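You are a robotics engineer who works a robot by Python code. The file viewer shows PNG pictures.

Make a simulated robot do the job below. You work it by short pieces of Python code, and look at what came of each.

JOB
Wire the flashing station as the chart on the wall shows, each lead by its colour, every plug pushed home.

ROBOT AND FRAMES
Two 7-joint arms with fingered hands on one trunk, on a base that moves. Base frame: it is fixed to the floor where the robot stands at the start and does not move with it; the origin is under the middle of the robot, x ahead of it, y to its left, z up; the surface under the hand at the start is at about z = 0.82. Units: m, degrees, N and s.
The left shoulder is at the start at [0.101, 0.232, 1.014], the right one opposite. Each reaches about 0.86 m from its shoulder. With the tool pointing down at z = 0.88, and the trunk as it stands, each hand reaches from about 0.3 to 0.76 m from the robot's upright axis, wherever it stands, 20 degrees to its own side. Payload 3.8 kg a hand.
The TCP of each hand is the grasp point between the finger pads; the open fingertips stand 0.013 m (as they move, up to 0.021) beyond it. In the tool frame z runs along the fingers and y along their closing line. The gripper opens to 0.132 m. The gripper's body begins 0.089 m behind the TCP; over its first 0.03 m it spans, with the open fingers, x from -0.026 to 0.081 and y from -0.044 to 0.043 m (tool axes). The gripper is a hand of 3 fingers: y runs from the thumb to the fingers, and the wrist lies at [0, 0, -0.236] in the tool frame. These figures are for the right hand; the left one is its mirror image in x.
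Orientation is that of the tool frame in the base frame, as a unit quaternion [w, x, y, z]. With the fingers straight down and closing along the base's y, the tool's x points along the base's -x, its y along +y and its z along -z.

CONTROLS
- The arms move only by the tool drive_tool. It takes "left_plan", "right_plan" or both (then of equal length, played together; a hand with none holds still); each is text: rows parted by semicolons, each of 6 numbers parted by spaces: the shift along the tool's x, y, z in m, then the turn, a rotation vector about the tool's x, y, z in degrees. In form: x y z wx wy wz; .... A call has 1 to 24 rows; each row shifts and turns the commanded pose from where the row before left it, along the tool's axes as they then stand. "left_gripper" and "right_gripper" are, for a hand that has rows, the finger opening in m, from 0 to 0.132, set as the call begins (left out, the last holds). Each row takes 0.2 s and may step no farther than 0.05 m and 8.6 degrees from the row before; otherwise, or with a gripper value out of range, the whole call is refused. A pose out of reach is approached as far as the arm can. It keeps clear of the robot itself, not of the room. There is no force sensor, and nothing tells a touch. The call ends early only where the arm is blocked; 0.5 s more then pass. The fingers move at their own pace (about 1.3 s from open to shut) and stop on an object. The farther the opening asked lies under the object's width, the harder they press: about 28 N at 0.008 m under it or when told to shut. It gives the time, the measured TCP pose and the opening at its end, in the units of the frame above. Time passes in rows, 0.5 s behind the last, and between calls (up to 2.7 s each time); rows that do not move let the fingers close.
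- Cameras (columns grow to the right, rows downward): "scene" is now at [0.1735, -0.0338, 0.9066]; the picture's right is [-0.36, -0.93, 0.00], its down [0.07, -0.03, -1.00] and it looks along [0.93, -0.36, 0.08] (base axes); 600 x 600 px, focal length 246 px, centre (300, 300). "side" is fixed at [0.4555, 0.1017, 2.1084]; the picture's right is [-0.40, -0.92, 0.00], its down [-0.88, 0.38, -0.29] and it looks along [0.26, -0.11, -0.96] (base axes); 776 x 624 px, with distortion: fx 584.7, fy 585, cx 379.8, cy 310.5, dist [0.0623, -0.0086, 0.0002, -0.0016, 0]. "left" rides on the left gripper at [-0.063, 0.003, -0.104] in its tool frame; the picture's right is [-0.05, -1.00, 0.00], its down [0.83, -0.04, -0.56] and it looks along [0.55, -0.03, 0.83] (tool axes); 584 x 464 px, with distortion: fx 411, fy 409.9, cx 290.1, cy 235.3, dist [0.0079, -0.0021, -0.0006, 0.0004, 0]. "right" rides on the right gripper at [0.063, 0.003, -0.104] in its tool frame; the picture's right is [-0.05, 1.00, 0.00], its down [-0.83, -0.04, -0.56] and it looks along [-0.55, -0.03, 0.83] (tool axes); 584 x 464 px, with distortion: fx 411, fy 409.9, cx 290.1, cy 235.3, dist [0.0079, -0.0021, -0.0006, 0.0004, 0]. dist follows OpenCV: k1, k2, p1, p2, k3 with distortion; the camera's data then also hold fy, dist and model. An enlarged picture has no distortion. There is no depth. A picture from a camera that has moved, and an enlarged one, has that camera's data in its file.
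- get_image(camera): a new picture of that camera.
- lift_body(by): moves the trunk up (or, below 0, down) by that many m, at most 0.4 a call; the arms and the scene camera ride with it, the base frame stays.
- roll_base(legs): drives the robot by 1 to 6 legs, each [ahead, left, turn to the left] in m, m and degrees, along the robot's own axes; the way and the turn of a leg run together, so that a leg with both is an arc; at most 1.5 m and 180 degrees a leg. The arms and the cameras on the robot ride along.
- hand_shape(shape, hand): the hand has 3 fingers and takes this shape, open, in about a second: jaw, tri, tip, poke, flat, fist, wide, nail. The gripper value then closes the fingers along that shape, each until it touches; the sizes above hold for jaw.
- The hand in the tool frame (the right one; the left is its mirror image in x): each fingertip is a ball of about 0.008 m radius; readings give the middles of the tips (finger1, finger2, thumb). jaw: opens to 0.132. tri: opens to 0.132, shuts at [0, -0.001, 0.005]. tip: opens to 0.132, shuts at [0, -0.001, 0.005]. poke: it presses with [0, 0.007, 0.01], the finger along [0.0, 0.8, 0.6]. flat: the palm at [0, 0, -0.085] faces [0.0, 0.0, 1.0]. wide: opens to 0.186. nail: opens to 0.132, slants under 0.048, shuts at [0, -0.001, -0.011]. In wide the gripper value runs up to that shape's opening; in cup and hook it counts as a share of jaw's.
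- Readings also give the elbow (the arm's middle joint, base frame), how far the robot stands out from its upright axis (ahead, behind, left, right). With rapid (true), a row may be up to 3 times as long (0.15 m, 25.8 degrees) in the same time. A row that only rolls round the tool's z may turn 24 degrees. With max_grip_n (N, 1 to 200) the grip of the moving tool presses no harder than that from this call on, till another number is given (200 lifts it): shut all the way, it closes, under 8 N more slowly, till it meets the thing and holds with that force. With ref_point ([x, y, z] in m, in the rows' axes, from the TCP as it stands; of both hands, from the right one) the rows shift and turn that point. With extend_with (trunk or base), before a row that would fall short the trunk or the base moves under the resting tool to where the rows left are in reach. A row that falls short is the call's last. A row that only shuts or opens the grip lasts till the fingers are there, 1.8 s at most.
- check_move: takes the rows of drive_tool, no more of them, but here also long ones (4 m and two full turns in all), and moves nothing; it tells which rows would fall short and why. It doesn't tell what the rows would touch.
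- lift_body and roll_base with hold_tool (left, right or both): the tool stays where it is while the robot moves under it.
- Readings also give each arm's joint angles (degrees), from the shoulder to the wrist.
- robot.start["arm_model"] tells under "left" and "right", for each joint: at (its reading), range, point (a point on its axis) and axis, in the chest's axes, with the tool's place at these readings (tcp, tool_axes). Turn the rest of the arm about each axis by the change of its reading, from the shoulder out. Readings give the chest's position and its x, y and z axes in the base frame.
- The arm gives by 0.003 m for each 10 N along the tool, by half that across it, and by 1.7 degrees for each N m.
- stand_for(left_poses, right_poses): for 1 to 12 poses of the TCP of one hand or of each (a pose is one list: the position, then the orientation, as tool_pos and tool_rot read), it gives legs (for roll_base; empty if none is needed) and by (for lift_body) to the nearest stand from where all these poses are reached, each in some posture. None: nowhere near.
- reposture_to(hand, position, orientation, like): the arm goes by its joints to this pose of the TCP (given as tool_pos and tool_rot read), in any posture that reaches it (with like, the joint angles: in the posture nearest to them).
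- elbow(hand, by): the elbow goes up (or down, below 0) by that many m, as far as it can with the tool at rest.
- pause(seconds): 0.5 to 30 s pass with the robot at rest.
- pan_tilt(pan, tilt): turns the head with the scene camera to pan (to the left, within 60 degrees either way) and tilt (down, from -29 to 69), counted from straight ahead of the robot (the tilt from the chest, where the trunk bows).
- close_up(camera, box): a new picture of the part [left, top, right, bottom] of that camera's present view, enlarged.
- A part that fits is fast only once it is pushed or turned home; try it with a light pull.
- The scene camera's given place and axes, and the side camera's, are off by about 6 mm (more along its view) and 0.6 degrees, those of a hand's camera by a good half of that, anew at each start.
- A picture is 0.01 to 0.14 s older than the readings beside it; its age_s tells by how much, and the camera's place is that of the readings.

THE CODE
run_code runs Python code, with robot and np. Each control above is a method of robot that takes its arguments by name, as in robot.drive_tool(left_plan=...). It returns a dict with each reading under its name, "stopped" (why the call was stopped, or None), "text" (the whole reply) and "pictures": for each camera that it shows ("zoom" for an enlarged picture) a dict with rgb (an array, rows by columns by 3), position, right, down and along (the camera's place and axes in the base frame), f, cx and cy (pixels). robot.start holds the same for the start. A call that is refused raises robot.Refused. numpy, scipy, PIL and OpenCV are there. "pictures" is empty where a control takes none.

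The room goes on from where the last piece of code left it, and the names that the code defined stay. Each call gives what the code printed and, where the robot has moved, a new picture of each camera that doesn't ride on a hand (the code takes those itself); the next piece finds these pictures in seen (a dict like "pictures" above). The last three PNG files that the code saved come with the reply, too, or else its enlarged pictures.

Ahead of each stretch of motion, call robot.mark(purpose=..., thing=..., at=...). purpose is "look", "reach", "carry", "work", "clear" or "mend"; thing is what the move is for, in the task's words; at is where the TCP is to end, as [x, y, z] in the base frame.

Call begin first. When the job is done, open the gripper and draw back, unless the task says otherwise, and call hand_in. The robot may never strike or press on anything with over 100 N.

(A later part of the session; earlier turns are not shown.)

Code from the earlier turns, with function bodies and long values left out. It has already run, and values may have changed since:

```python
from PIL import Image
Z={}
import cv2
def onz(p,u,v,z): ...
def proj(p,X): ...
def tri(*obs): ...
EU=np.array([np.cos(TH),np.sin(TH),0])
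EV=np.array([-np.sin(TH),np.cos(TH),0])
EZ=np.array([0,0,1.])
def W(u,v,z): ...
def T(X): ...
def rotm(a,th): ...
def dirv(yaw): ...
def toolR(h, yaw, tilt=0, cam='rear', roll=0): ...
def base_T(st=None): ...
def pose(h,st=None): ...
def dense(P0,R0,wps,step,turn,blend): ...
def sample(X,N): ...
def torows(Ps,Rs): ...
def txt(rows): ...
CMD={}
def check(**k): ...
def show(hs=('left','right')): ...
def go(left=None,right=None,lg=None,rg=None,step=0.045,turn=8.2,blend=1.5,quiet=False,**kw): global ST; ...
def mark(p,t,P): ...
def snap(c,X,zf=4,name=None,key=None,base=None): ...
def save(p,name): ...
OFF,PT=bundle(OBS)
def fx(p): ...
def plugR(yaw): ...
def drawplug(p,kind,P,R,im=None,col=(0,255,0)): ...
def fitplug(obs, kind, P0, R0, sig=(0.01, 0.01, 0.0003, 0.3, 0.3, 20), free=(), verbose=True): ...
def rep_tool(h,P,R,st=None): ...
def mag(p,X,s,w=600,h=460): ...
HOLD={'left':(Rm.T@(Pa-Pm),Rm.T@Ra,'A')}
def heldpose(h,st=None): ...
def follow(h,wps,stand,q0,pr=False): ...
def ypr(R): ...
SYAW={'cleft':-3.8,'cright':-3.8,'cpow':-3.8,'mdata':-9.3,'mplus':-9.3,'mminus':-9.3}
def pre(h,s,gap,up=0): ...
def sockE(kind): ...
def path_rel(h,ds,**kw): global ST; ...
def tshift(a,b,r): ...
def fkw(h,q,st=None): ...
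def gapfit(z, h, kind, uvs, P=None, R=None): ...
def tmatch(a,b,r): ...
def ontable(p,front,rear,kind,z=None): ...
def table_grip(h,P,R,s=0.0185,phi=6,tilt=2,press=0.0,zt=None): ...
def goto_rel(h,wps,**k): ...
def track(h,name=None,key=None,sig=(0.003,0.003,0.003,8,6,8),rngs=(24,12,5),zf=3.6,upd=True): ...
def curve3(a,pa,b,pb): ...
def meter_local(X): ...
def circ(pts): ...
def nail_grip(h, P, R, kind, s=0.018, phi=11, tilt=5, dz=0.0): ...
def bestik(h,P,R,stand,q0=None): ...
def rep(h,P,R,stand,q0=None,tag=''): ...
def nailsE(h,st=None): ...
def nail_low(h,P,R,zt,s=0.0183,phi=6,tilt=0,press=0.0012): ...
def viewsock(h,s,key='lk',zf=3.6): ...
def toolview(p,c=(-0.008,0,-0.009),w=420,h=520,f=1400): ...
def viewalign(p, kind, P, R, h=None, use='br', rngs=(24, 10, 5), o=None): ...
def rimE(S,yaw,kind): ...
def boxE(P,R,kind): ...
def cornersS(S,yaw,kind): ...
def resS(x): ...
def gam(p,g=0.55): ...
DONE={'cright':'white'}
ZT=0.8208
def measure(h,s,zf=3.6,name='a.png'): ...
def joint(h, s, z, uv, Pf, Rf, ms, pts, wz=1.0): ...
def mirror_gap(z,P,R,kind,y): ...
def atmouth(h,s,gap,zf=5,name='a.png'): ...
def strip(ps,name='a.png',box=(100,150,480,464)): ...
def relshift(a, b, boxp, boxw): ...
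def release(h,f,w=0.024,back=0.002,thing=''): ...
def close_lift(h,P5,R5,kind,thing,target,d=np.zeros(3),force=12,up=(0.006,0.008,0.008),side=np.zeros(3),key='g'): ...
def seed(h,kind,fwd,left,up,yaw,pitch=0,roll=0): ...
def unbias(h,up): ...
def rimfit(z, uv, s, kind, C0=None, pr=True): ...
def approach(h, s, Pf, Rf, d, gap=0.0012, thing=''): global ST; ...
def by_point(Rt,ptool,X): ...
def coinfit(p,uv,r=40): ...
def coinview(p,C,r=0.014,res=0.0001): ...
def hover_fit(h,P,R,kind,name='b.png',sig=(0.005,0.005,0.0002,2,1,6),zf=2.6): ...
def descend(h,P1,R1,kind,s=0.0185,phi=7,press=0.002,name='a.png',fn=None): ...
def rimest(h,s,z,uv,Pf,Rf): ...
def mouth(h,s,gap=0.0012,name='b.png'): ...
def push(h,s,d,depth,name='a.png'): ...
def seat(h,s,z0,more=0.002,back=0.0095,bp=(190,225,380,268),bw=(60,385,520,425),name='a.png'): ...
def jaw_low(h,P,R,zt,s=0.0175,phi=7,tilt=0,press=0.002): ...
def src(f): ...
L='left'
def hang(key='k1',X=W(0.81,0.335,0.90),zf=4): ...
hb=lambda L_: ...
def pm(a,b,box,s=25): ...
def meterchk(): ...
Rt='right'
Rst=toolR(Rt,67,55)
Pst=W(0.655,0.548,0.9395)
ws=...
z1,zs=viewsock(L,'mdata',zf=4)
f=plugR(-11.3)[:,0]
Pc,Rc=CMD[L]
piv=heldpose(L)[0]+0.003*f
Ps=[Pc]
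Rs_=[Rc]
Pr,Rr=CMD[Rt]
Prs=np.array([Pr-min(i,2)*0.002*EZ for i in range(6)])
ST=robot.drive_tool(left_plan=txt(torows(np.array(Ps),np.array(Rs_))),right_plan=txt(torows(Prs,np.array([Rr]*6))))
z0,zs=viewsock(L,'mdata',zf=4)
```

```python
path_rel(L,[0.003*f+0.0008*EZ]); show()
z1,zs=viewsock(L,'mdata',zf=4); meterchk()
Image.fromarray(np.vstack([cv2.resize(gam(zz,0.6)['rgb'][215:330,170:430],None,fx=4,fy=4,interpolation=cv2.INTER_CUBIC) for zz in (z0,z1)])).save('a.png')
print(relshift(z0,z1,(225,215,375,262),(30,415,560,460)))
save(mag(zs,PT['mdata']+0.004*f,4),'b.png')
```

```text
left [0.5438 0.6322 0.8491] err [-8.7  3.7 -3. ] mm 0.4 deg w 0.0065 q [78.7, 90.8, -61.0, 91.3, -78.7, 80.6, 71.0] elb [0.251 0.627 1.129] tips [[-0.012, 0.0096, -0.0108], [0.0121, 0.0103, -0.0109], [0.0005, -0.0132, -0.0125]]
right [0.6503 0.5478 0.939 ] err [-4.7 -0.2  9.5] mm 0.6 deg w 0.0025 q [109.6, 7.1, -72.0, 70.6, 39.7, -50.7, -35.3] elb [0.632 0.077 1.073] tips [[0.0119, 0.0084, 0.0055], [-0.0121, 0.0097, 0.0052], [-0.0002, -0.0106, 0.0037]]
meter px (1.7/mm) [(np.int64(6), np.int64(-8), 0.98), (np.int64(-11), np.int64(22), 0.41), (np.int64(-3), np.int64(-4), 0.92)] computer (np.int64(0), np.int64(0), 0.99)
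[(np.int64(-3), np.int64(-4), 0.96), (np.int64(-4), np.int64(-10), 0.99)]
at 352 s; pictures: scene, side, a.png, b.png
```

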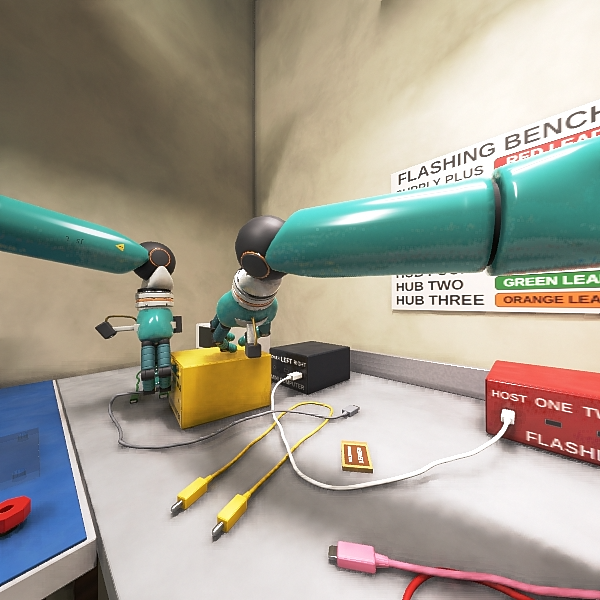

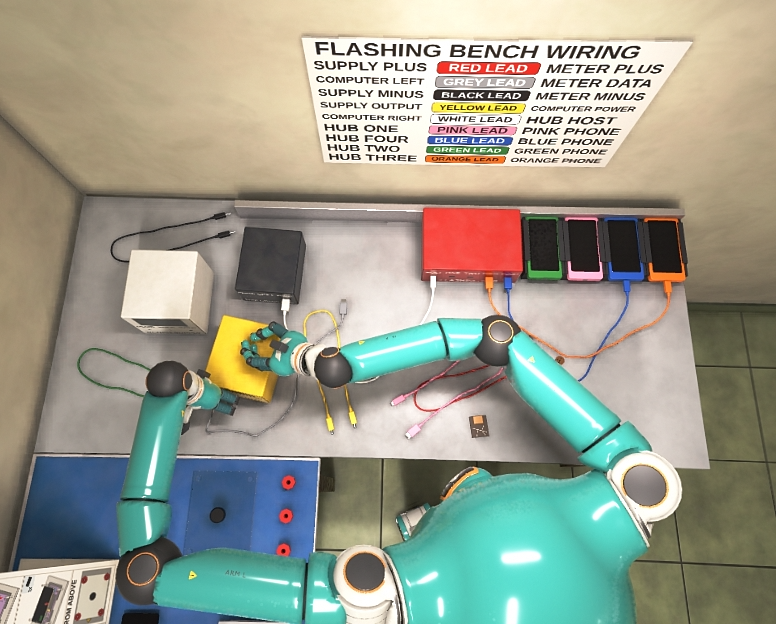

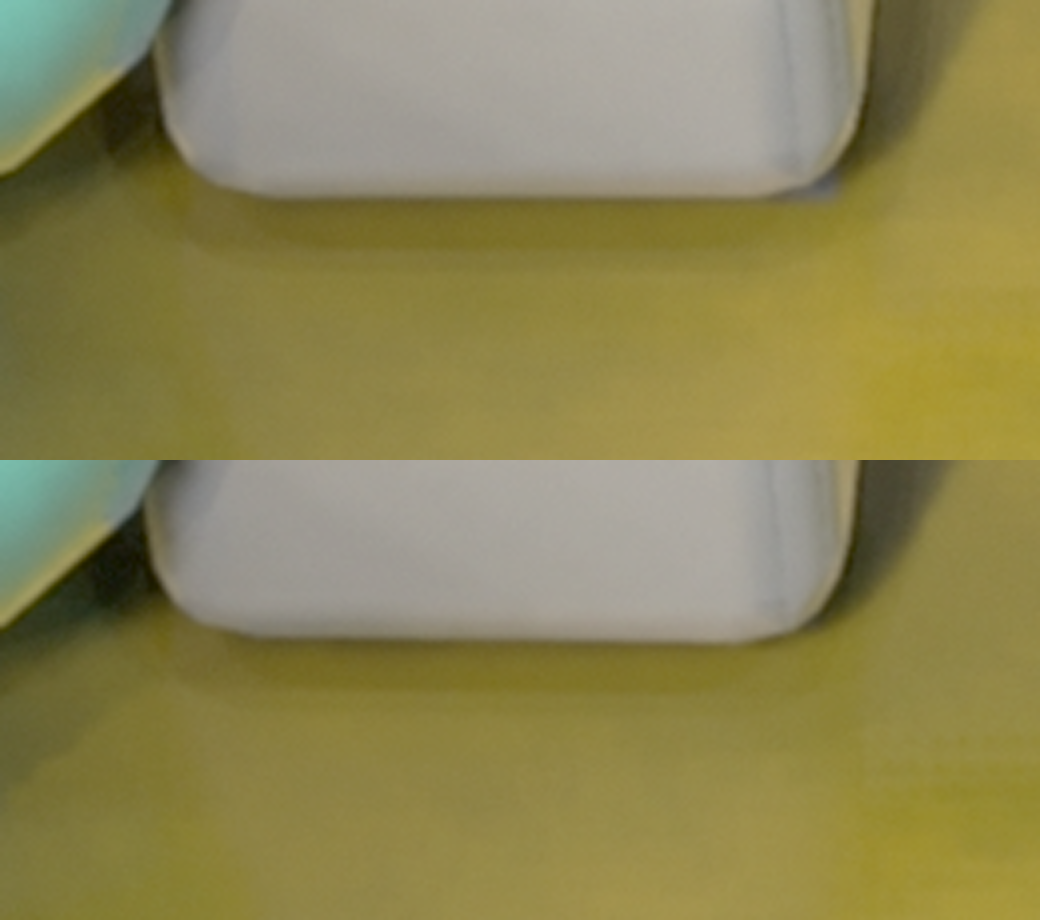

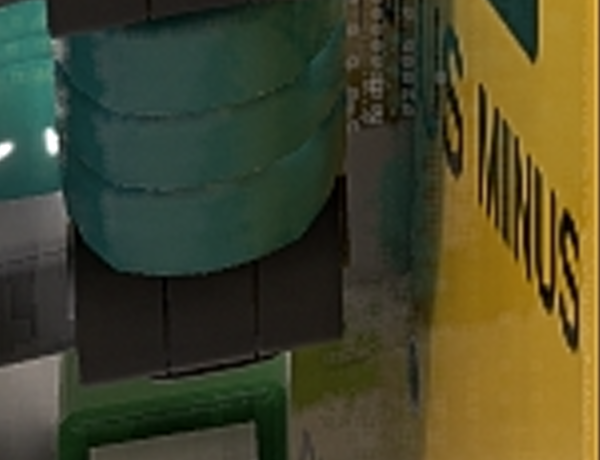

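```python
path_rel(L,[-0.0045*f-0.0004*EZ,-0.0045*f-0.0004*EZ,-0.0035*f]); show((L,))
z2,zs=viewsock(L,'mdata',zf=4); meterchk()
Image.fromarray(np.vstack([cv2.resize(gam(zz,0.6)['rgb'][215:330,170:430],None,fx=4,fy=4,interpolation=cv2.INTER_CUBIC) for zz in (z1,z2)])).save('a.png')
print(relshift(z1,z2,(225,215,375,262),(30,405,560,450)))
```

```text
left [0.543  0.6328 0.8513] err [2.8 1.9 0. ] mm 0.4 deg w 0.0062 q [78.0, 92.0, -60.7, 92.5, -78.2, 79.5, 70.8] elb [0.245 0.627 1.131] tips [[-0.012, 0.0096, -0.0108], [0.0121, 0.0103, -0.0109], [0.0002, -0.0143, -0.0124]]
meter px (1.7/mm) [(np.int64(7), np.int64(-9), 0.98), (np.int64(-9), np.int64(18), 0.41), (np.int64(-3), np.int64(-4), 0.93)] computer (np.int64(0), np.int64(0), 0.99)
[(np.int64(5), np.int64(2), 0.99), (np.int64(7), np.int64(-2), 0.97)]
at 353 s; pictures: scene, side, a.png
```

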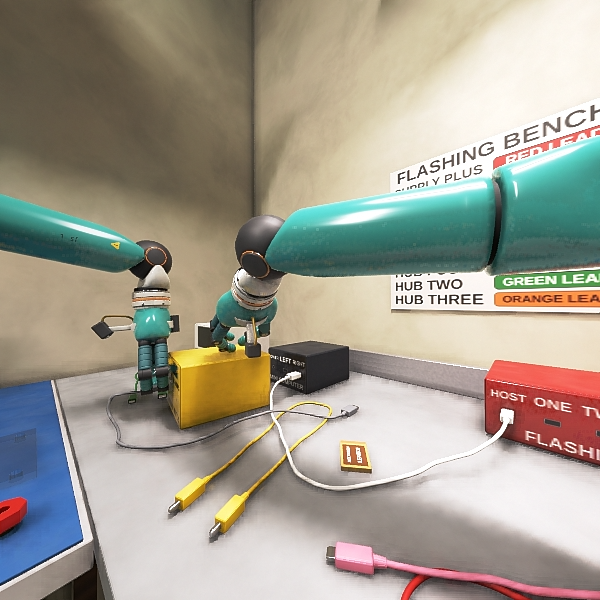

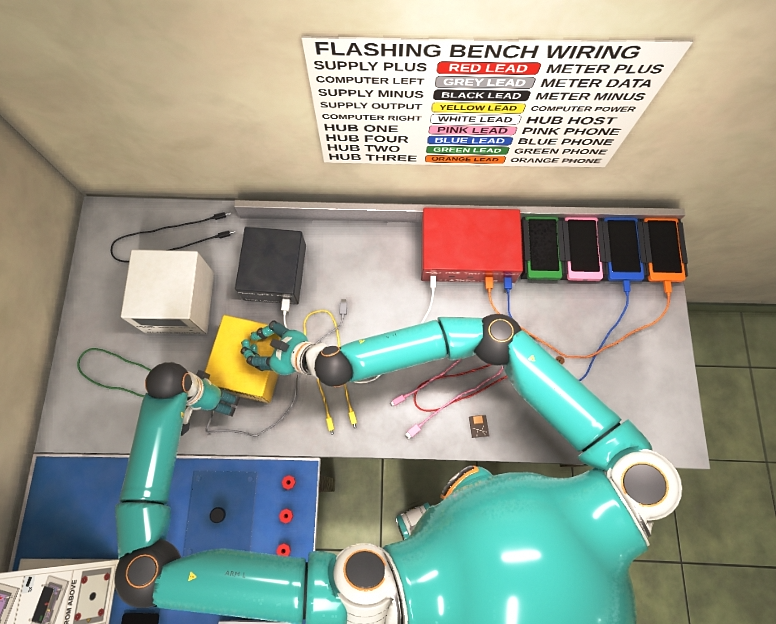

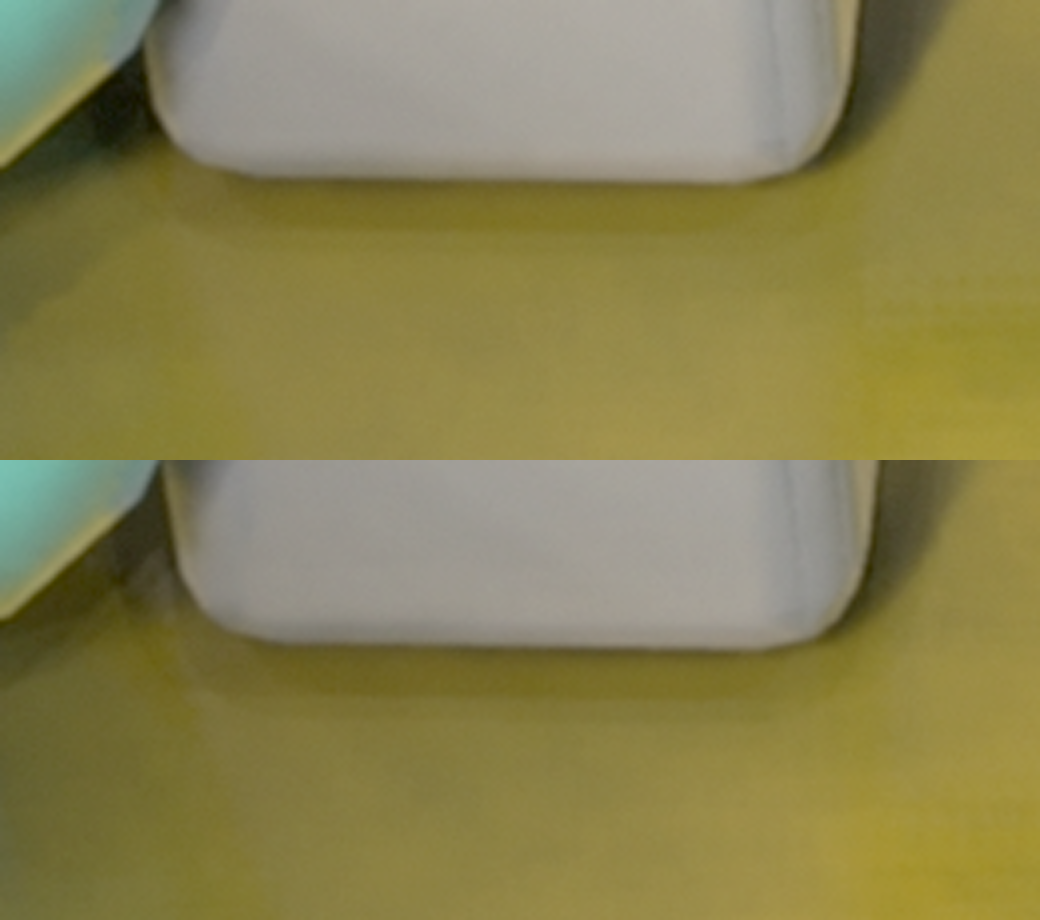

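```python
DONE['mdata']='grey'; PT['mdata']=heldpose(L)[0].copy(); PT['mdata'][2]=0.861; print(T(PT['mdata']))
Pc,Rc=CMD[L]; Pr,Rr=CMD[Rt]; HOLD.pop(L,None)
mark('clear','grey lead, small plug',W(0.58,0.57,1.0))
wl=[(Pc+0.0015*f,Rc,0.0008),(Pc+0.03*EZ-0.002*f,Rc,0.015),(Pc+0.11*EZ-0.008*f,Rc,0.025),(W(0.575,0.575,1.0),toolR(L,-12),0.008)]
wr=[(Pr+0.03*EZ,Rr,0.02),(W(0.665,0.38,1.03),toolR(Rt,62,48)),(W(0.68,0.05,1.07),toolR(Rt,35,20)),(W(0.70,-0.22,1.05),toolR(Rt,10))]
def goboth(wl,wr,lg=None,rg=None,blend=1.0,**kw):
    # each hand keeps its own pace; the shorter path waits at its end
    global ST
    S={}
    for h,w in (('left',wl),('right',wr)):
        P0,R0=CMD[h] if h in CMD else pose(h); X=dense(P0,R0,w,0.045,8.2,blend); S[h]=sample(X,max(1,int(np.ceil((len(X)-1)/20))))
    N=max(len(s[0]) for s in S.values())-1
    for h in S:
        k=N+1-len(S[h][0]); S[h]=(np.r_[S[h][0],np.repeat(S[h][0][-1:],k,0)],np.r_[S[h][1],np.repeat(S[h][1][-1:],k,0)])
    cuts=np.linspace(0,N,int(np.ceil(N/24))+1).round().astype(int)
    for a,b in zip(cuts[:-1],cuts[1:]):
        args={h+'_plan':txt(torows(S[h][0][a:b+1],S[h][1][a:b+1])) for h in S}
        if lg is not None: args['left_gripper']=lg
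        if rg is not None: args['right_gripper']=rg
        ST=robot.drive_tool(**args,**kw)
        for h in S: CMD[h]=(S[h][0][b],S[h][1][b])
        if ST['stopped']: print('STOPPED',ST['stopped']); print(ST['text'][-600:]); CMD.clear(); break
    print('rows',N); show()
goboth(wl,wr,lg=0.019)
zz=fx(snap('side',W(0.77,0.37,0.83),6,name='a.png',key='ga'))
zs=fx(snap('scene',W(0.77,0.37,0.83),6,name='b.png',key='gas'))
z2=fx(snap('scene',PT['mdata'],6,name='c.png'))
```

```text
[0.5623 0.6306 0.861 ]
rows 21
left [0.5744 0.5753 0.9992] err [-0.6  0.3 -0.8] mm 0.1 deg w 0.0195 q [98.3, 87.5, -56.0, 96.1, -78.9, 102.2, 92.2] elb [0.286 0.618 1.166] tips [[-0.0115, 0.0185, -0.0102], [0.0116, 0.0178, -0.0107], [0.0004, -0.0196, -0.0119]]
right [ 0.6976 -0.219   1.0514] err [-2.4  1.   1.4] mm 0.3 deg w 0.0033 q [96.8, 121.0, -53.3, 119.0, 118.6, -99.1, -51.3] elb [ 0.492 -0.422  1.222] tips [[0.0113, 0.0104, 0.0047], [-0.0121, 0.0097, 0.0052], [-0.0002, -0.0106, 0.0037]]
at 358 s; pictures: scene, side, a.png, b.png, c.png
```

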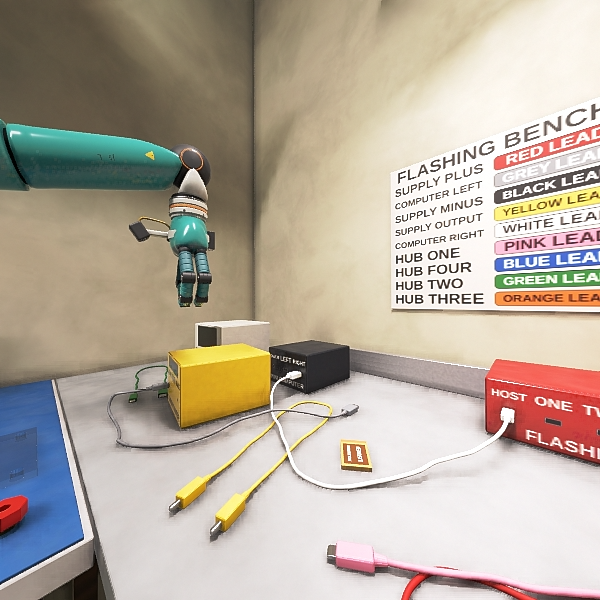

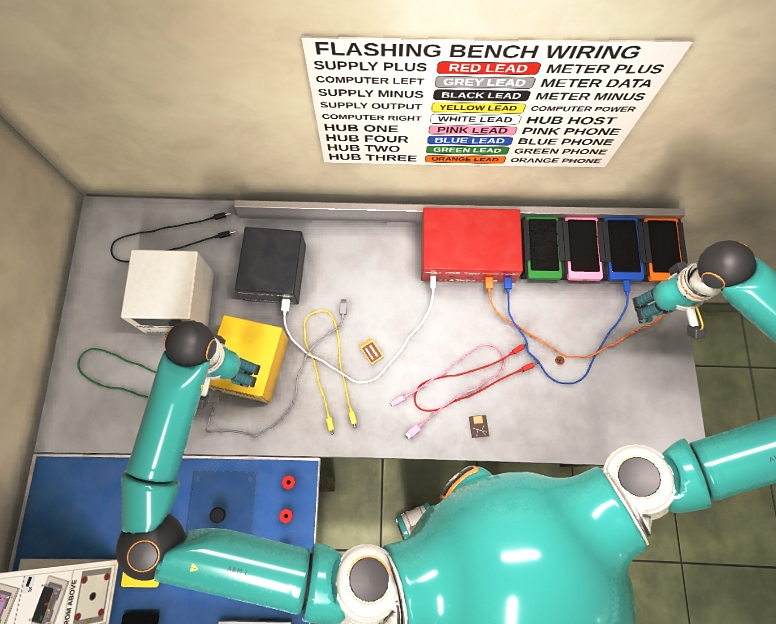

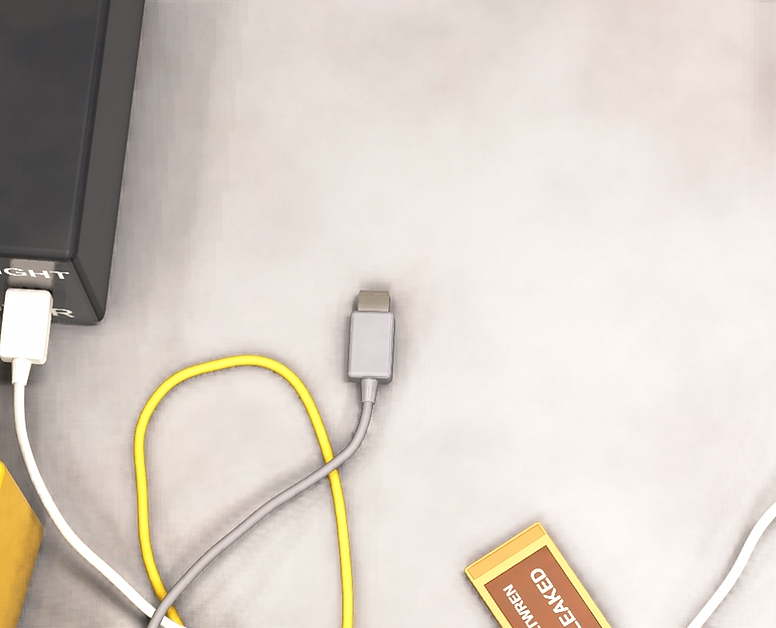

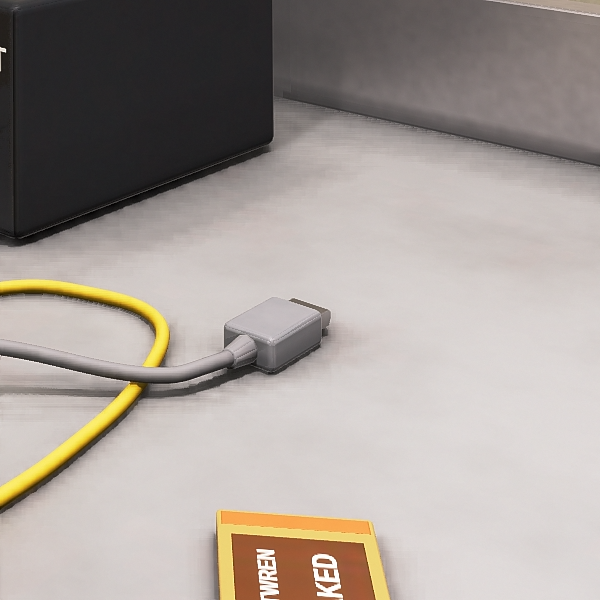

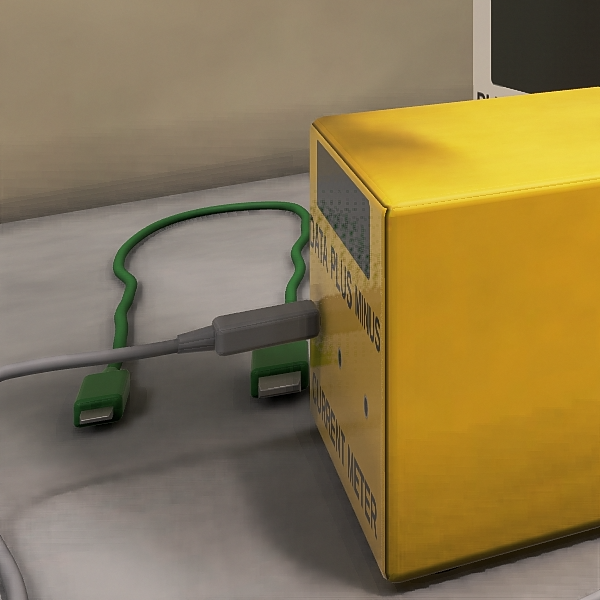

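```python
P,R=ontable(zz,(373,312),(370,378),'A'); print(T(P).round(4),ypr(R).round(1))
Pg,Rg=jaw_low(L,P,R,ZT,s=0.0188,phi=7)
mark('reach','grey lead, large plug',Pg)
ST=robot.hand_shape(shape='jaw',hand='left'); CMD.pop(L,None)
w=[(W(0.70,0.42,0.985),Rg),(Pg+0.06*EZ-0.005*EU,Rg,0.04),(Pg+0.024*EZ,Rg,0.018)]
check(left=w); go(left=w,lg=0.025,blend=1.2)
P1,R1=hover_fit(L,P,R,'A')
```

```text
[0.7726 0.3738 0.8258] [-0.3  0.   0. ]
N 11 every row is in reach
left fingertips at the last pose, as now bent (base frame): [[0.792, -0.033, 0.851], [0.813, -0.045, 0.852], [0.881, 0.086, 0.852]]
rows 11 clock 361.4
left [0.754  0.3736 0.8577] err [ 0.2 -0.2  1.5] mm 0.2 deg w 0.0236 q [101.2, 43.7, -66.2, 73.5, -95.2, 92.4, 113.3] elb [0.484 0.503 1.084] tips [[-0.0122, 0.0184, 0.0053], [0.0125, 0.0207, 0.0048], [0.0, -0.0218, 0.0044]]
auto dx [1.03 1.26 0.02] [-0.1 -0.2 -0.7] sd [0.15 0.11 0.19] [1.4 0.7 0.3] n 99 in 85
[0.7737 0.375  0.8258] [-0.9 -0.2 -0.1]
at 361 s; pictures: scene, side, b.png
```

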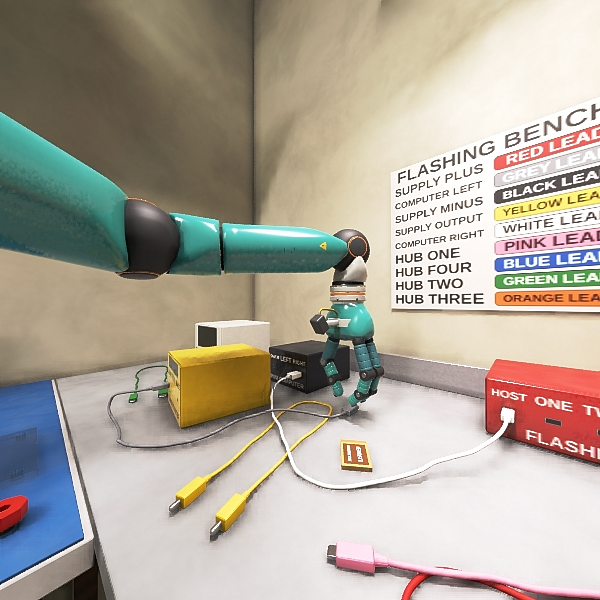

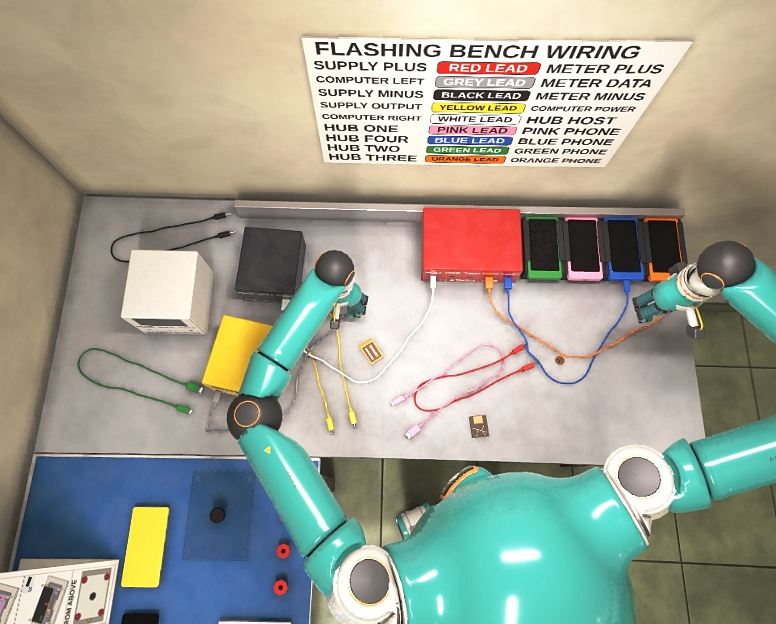

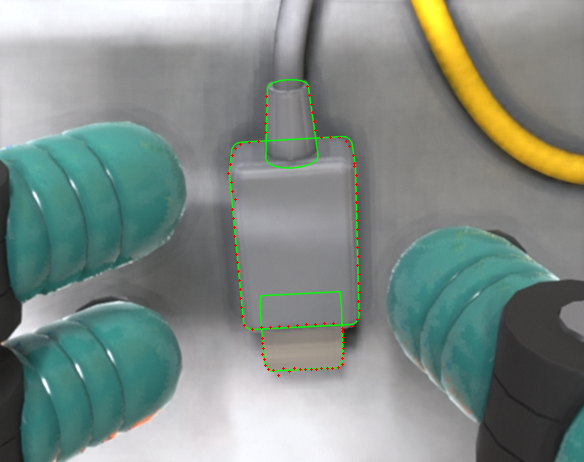

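```python
def jaw_low2(h,P,R,zt,s=0.0188,phi=7,tilt=0,press=0.002):
    X,Rg=jaw_low(h,P,R,zt,s=s,phi=phi,tilt=tilt,press=press); sg=1 if h=='right' else -1
    return X+sg*0.0008*dirv(ypr(R)[0]+90),Rg
P5,R5=descend(L,P1,R1,'A',s=0.0188,phi=7,press=0.0015,fn=jaw_low2); print(T(P5))
```

```text
rows 4 clock 362.6
left [0.7555 0.3747 0.8345] err [ 0.8 -0.   3.3] mm 0.2 deg w 0.0242 q [99.4, 42.8, -67.1, 72.4, -96.7, 90.1, 112.3] elb [0.482 0.499 1.072] tips [[-0.012, 0.0202, 0.0053], [0.0125, 0.0207, 0.0048], [0.0, -0.0218, 0.0044]]
auto dx [-0.51  0.78  0.64] [0.1 0.2 0.1] sd [0.35 0.08 0.46] [1.1 0.6 0.2] n 95 in 79
in hand: front face fwd/left/up mm [17.37  3.44 -8.08] yaw/pitch(down+)/roll [ 6.9  0.2 -0.1]
[0.7732 0.3758 0.8265]
at 363 s; pictures: scene, side, a.png
```

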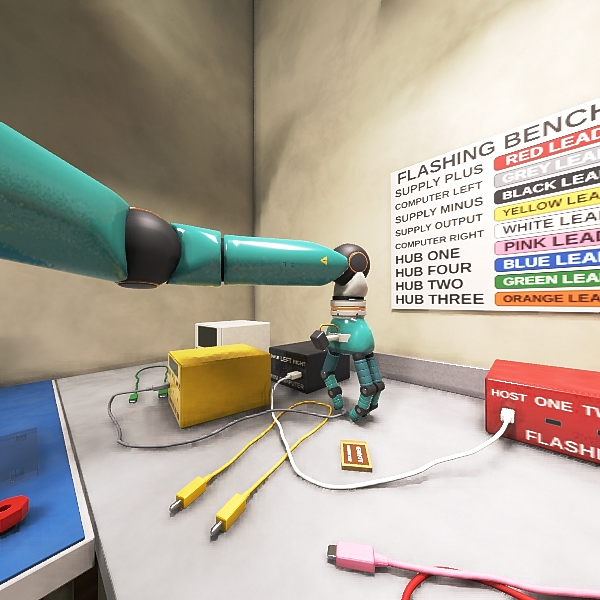

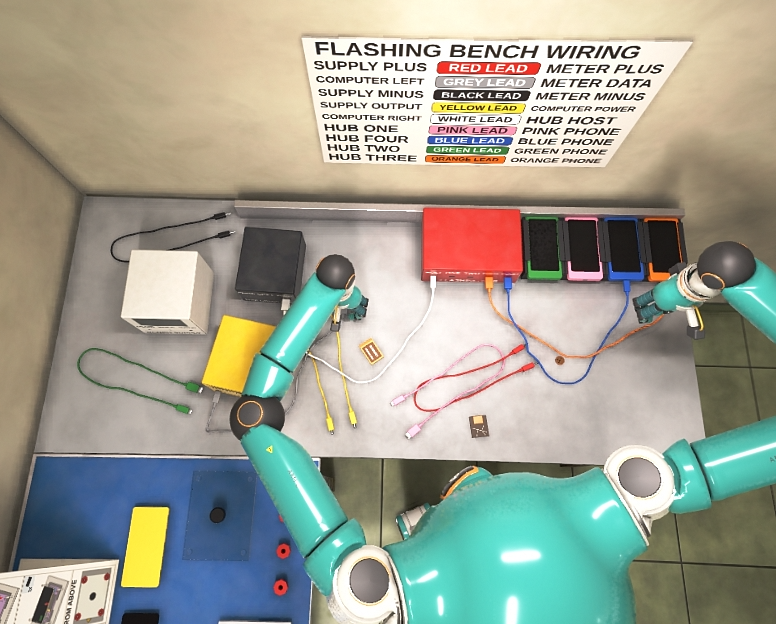

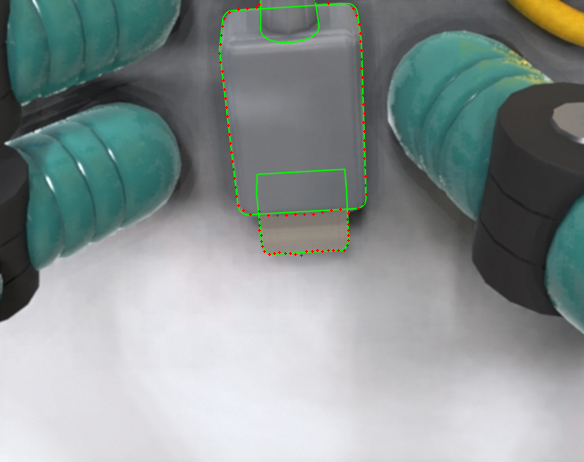

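```python
z=close_lift(L,P5,R5,'A','grey lead, large plug',PT['cleft'],d=-0.0012*EU+0.0006*EZ,force=12,key='ga2')
zs=fx(snap('scene',heldpose(L)[0],6,name='b.png'))
zc=fx(snap('scene',PT['cleft'],6,name='c.png',key='cl'))
```

```text
left [0.7531 0.3732 0.8544] err [-0.4 -1.6  0.6] mm 0.3 deg w 0.0107 q [102.2, 44.3, -68.0, 73.7, -94.1, 91.2, 112.9] elb [0.482 0.503 1.087] tips [[-0.012, 0.0114, 0.0053], [0.0126, 0.0137, 0.0058], [0.0003, -0.0144, 0.0039]]
auto dx [-1.35 -1.33  2.53] [ 2.   2.4 -0.2] sd [0.5  0.08 0.65] [1.2 0.7 0.2] n 71 in 58
in hand: front face fwd/left/up mm [17.38  2.12 -5.54] yaw/pitch(down+)/roll [6.8 2.6 1.9]
at 365 s; pictures: scene, side, a.png, b.png, c.png
```

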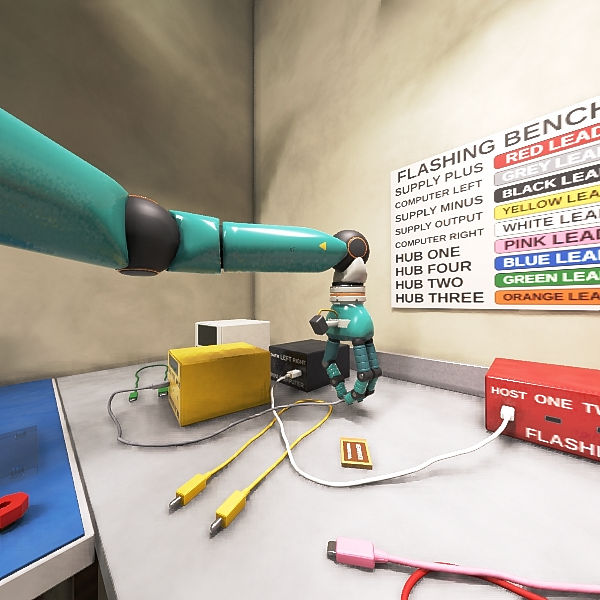

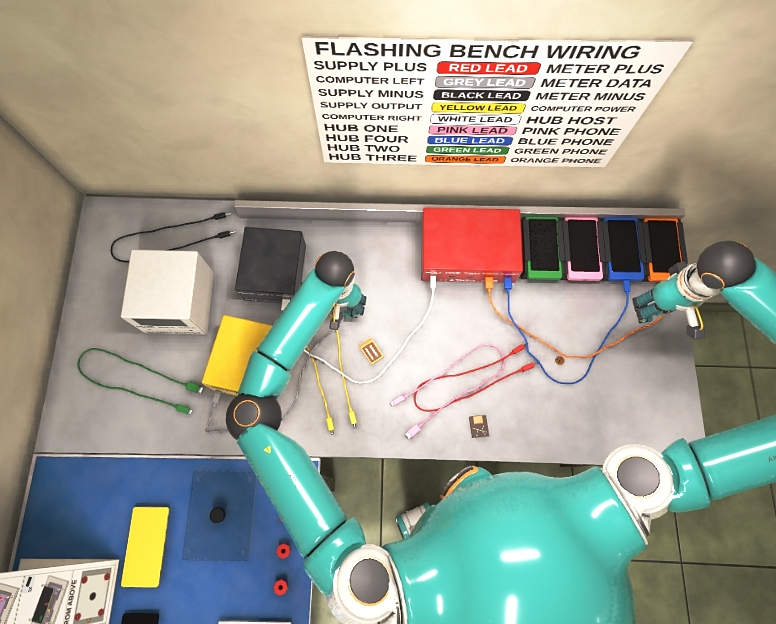

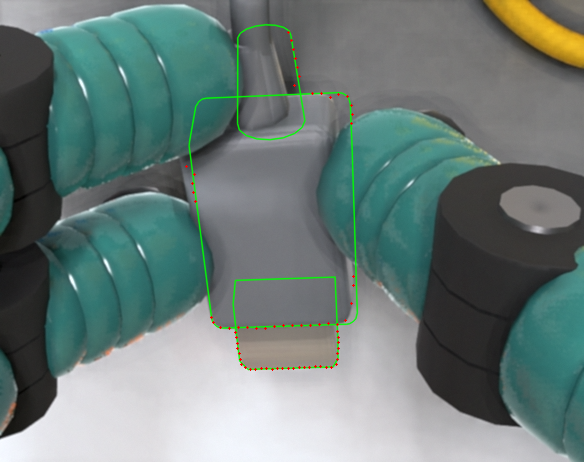

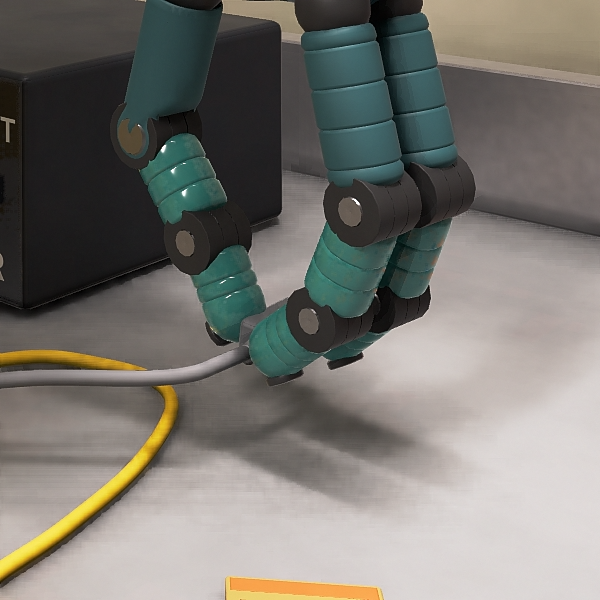

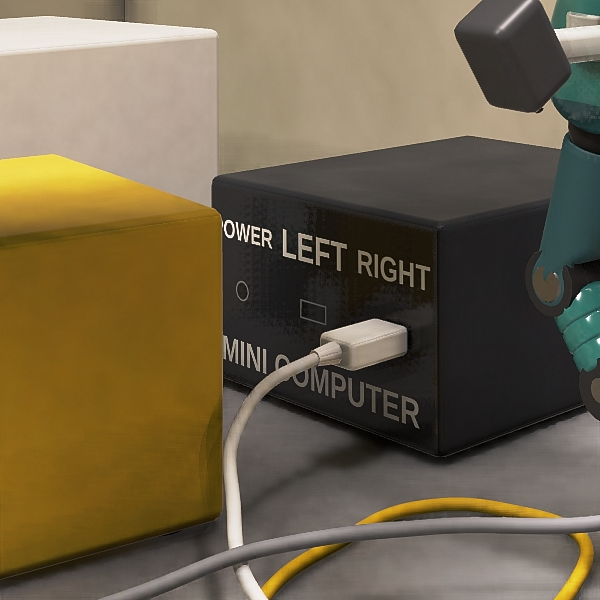

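```python
P,R=heldpose(L); z=fx(snap(L,P-0.011*R[:,0],3.6,key='m1'))
g=gam(z,0.7); Image.fromarray(cv2.resize(g['rgb'],None,fx=2,fy=2,interpolation=cv2.INTER_CUBIC)).save('a.png')
save(mag(zs,P-0.018*R[:,0],4,w=700,h=500),'b.png')
zz=fx(snap('side',P,6,name='c.png'))
```

```text
at 365 s; pictures: a.png, b.png, c.png
```

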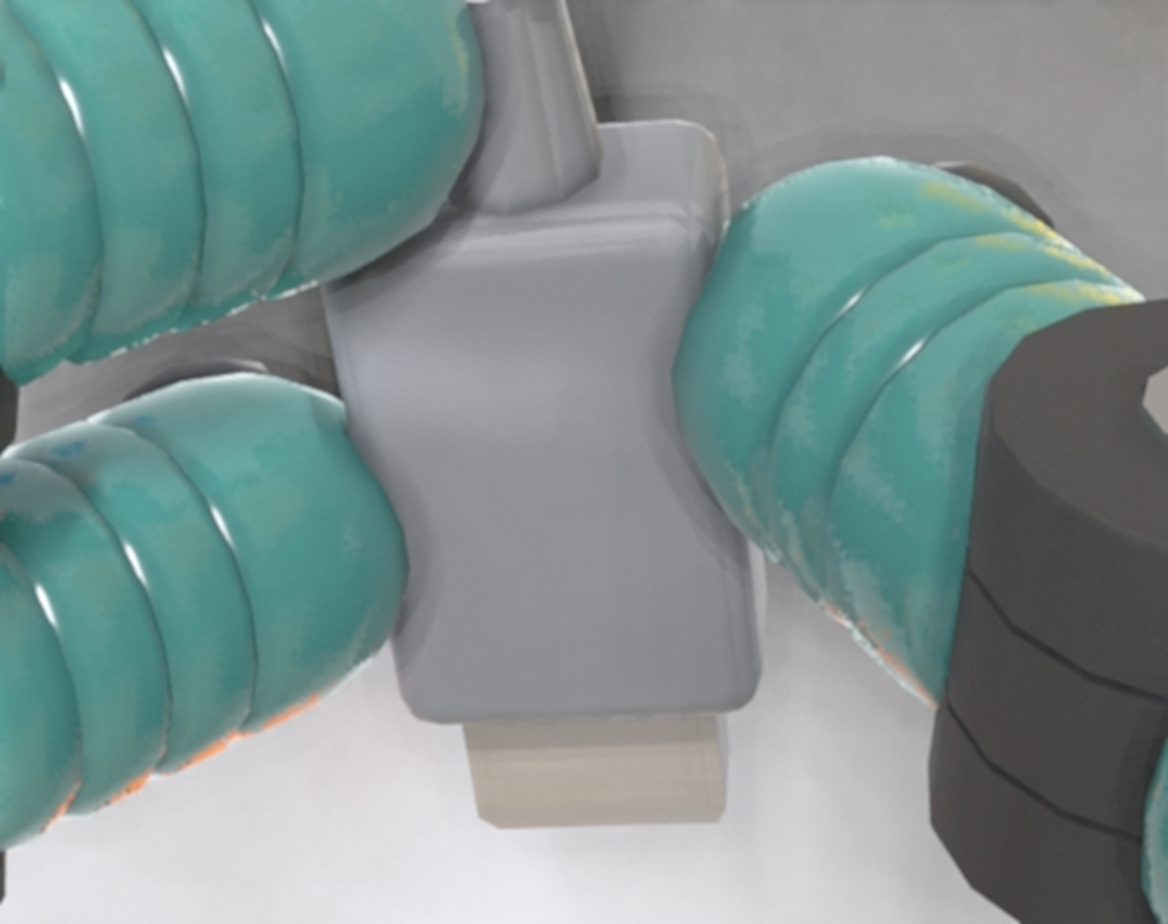

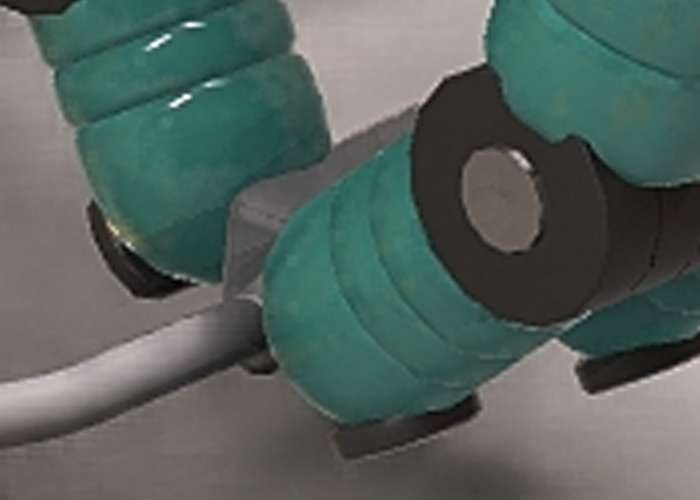

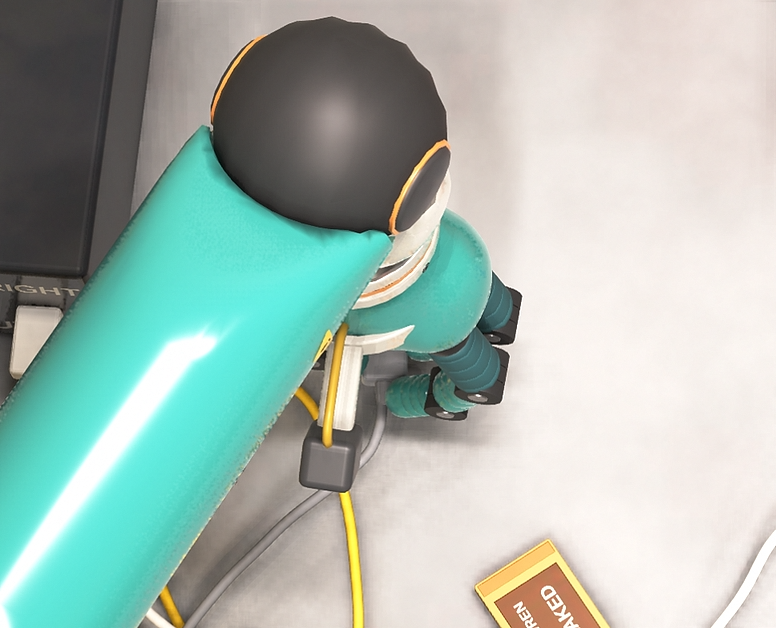

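```python
z=fx(Z['m1'])
obs=[(z,{'b':hb([(323,290),(334,350),(344,398),(394,645),(403,695),(450,723),(600,717),(720,712),(761,670),(765,590),(729,200),(722,150),(690,121),(620,122)]),'t':hb([(466,735),(478,812),(510,828),(610,825),(705,822),(726,800),(727,745)]),'r':hb([(568,5),(598,115)])})]
P,R=heldpose(L)
Pf,Rf,_=fitplug(obs,'A',P,R,sig=(0.003,0.003,0.003,10,6,6)); p_,r_=rep_tool(L,Pf,Rf); print(ypr(Rf).round(1)); save(drawplug(gam(z,0.7),'A',Pf,Rf),'a.png')
m=mag(zs,P-0.018*R[:,0],4,w=700,h=500); Pt,Rt_=pose(L); im=drawplug(m,'A',Pf,Rf)
for c_,r0 in zip(ST['left_fingertips'],(0.008,0.008,0.009)):
    q=proj(m,Pt+Rt_@np.array(c_)); dist=np.linalg.norm(Pt-m['position']); cv2.circle(im,(int(q[0]),int(q[1])),int(r0*m['f']/dist),(255,0,0),1)
save(im,'b.png')
```

```text
fit dx [ 1.53 -0.36 -1.82] [ 0.9 -1.2  2.6] sd [0.39 0.07 0.47] [0.9 0.7 0.2] {} res px [ 0.3  0.4 -0.1 -2.1 -2.  -0.2  1.   1.9 -2.5 -0.2 -0.8 -2.  -0.3  1.9 -0.1  0.9 -1.7 -0.5  0.5  0.4  0.1  0.1  2.8]
in hand: front face fwd/left/up mm [18.86  2.   -7.44] yaw/pitch(down+)/roll [9.3 1.2 2.9]
[1.5 1.2 2.8]
at 365 s; pictures: a.png, b.png
```

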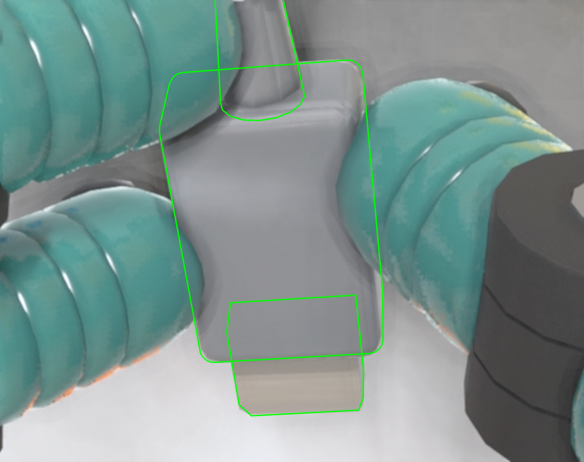

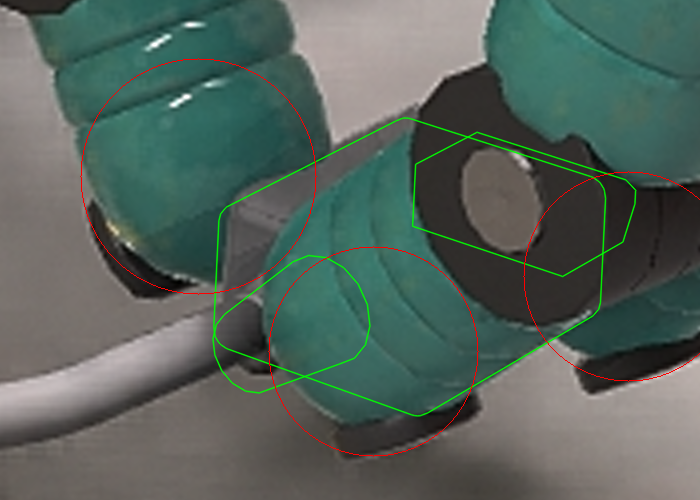

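```python
HOLD[L]=(p_,r_,'A'); unbias(L,-7.7)
g1=fx(Z['g1']); cl=fx(Z['cl'])
X,e=tri((g1,431,78),(cl,313,312)); print('cleft',T(X).round(4),e, T(onz(g1,431,78,0.861)).round(4))
X,e=tri((g1,365,73),(cl,242,291)); print('cpow',T(X).round(4),e, T(onz(g1,365,73,0.861)).round(4))
g3=fx(Z['g3'])
for uv in [(272,141),(480,182),(320,45),(531,65)]: print(T(onz(g3,*uv,0.917 if uv[1]>100 else 0.902)).round(4))
save(mag(g1,(430,70),3,w=776,h=400),'a.png')
```

```text
hold [19.  -2.   7.7]
cleft [0.7707 0.5415 0.8626] [0.0005711419816707671, 0.0005711419816706527] [0.7707 0.5422 0.861 ]
cpow [0.7728 0.5825 0.8629] [0.0003250263262433926, 0.0003250263262432912] [0.7732 0.5831 0.861 ]
[0.7123 0.6203 0.917 ]
[0.69   0.4973 0.917 ]
[0.777  0.6017 0.902 ]
[0.7669 0.4745 0.902 ]
at 365 s; pictures: a.png
```

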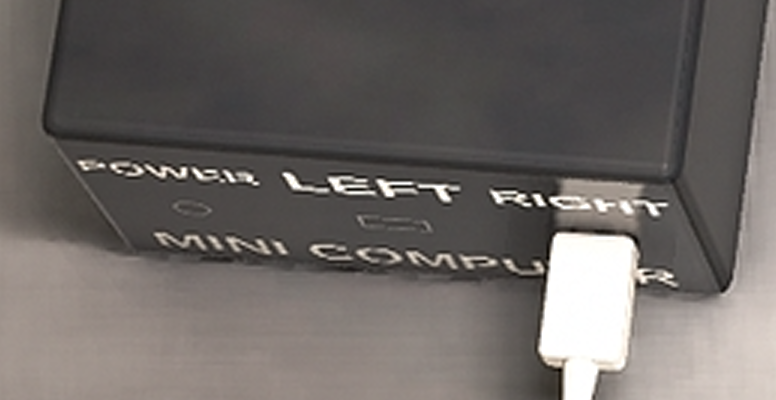

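```python
PT['cleft']=W(0.7715,0.543,0.861); PT['cpow']=W(0.7745,0.5845,0.861); SYAW['cleft']=SYAW['cpow']=-4.4
Pp,Rp=pre(L,'cleft',0.0075); print(T(Pp))
l=plugR(-4.4)[:,1]
w=[(W(0.738,0.41,0.884),Rp,0.03),(Pp-0.075*l+0.026*EZ,Rp,0.03),(Pp-0.008*l+0.026*EZ,Rp,0.022),(Pp+0.010*EZ,Rp,0.012),(Pp,Rp,0.007)]
check(left=w); goto_rel(L,w,blend=0.7)
P,R=heldpose(L); z=fx(snap(L,P+0.0*R[:,0],3.6,key='m1'))
g=gam(z,0.7); Image.fromarray(cv2.resize(g['rgb'],None,fx=2,fy=2,interpolation=cv2.INTER_CUBIC)).save('a.png')
zs=fx(snap('scene',P-0.01*R[:,0],6,key='m1s',name='b.png'))
```

```text
[0.7349 0.5473 0.8682]
N 12 every row is in reach
left fingertips at the last pose, as now bent (base frame): [[0.88, 0.186, 0.864], [0.898, 0.17, 0.865], [0.906, 0.199, 0.864]]
rows 11 clock 367.3
left [0.7352 0.5475 0.8669] err [-0.1 -1.4 -0.7] mm 0.2 deg w 0.011 q [98.3, 57.4, -64.2, 61.3, -90.6, 90.3, 81.3] elb [0.428 0.558 1.096] tips [[-0.0114, 0.0122, 0.0037], [0.0126, 0.0137, 0.0058], [-0.0007, -0.0126, 0.0039]]
at 367 s; pictures: scene, side, a.png, b.png
```

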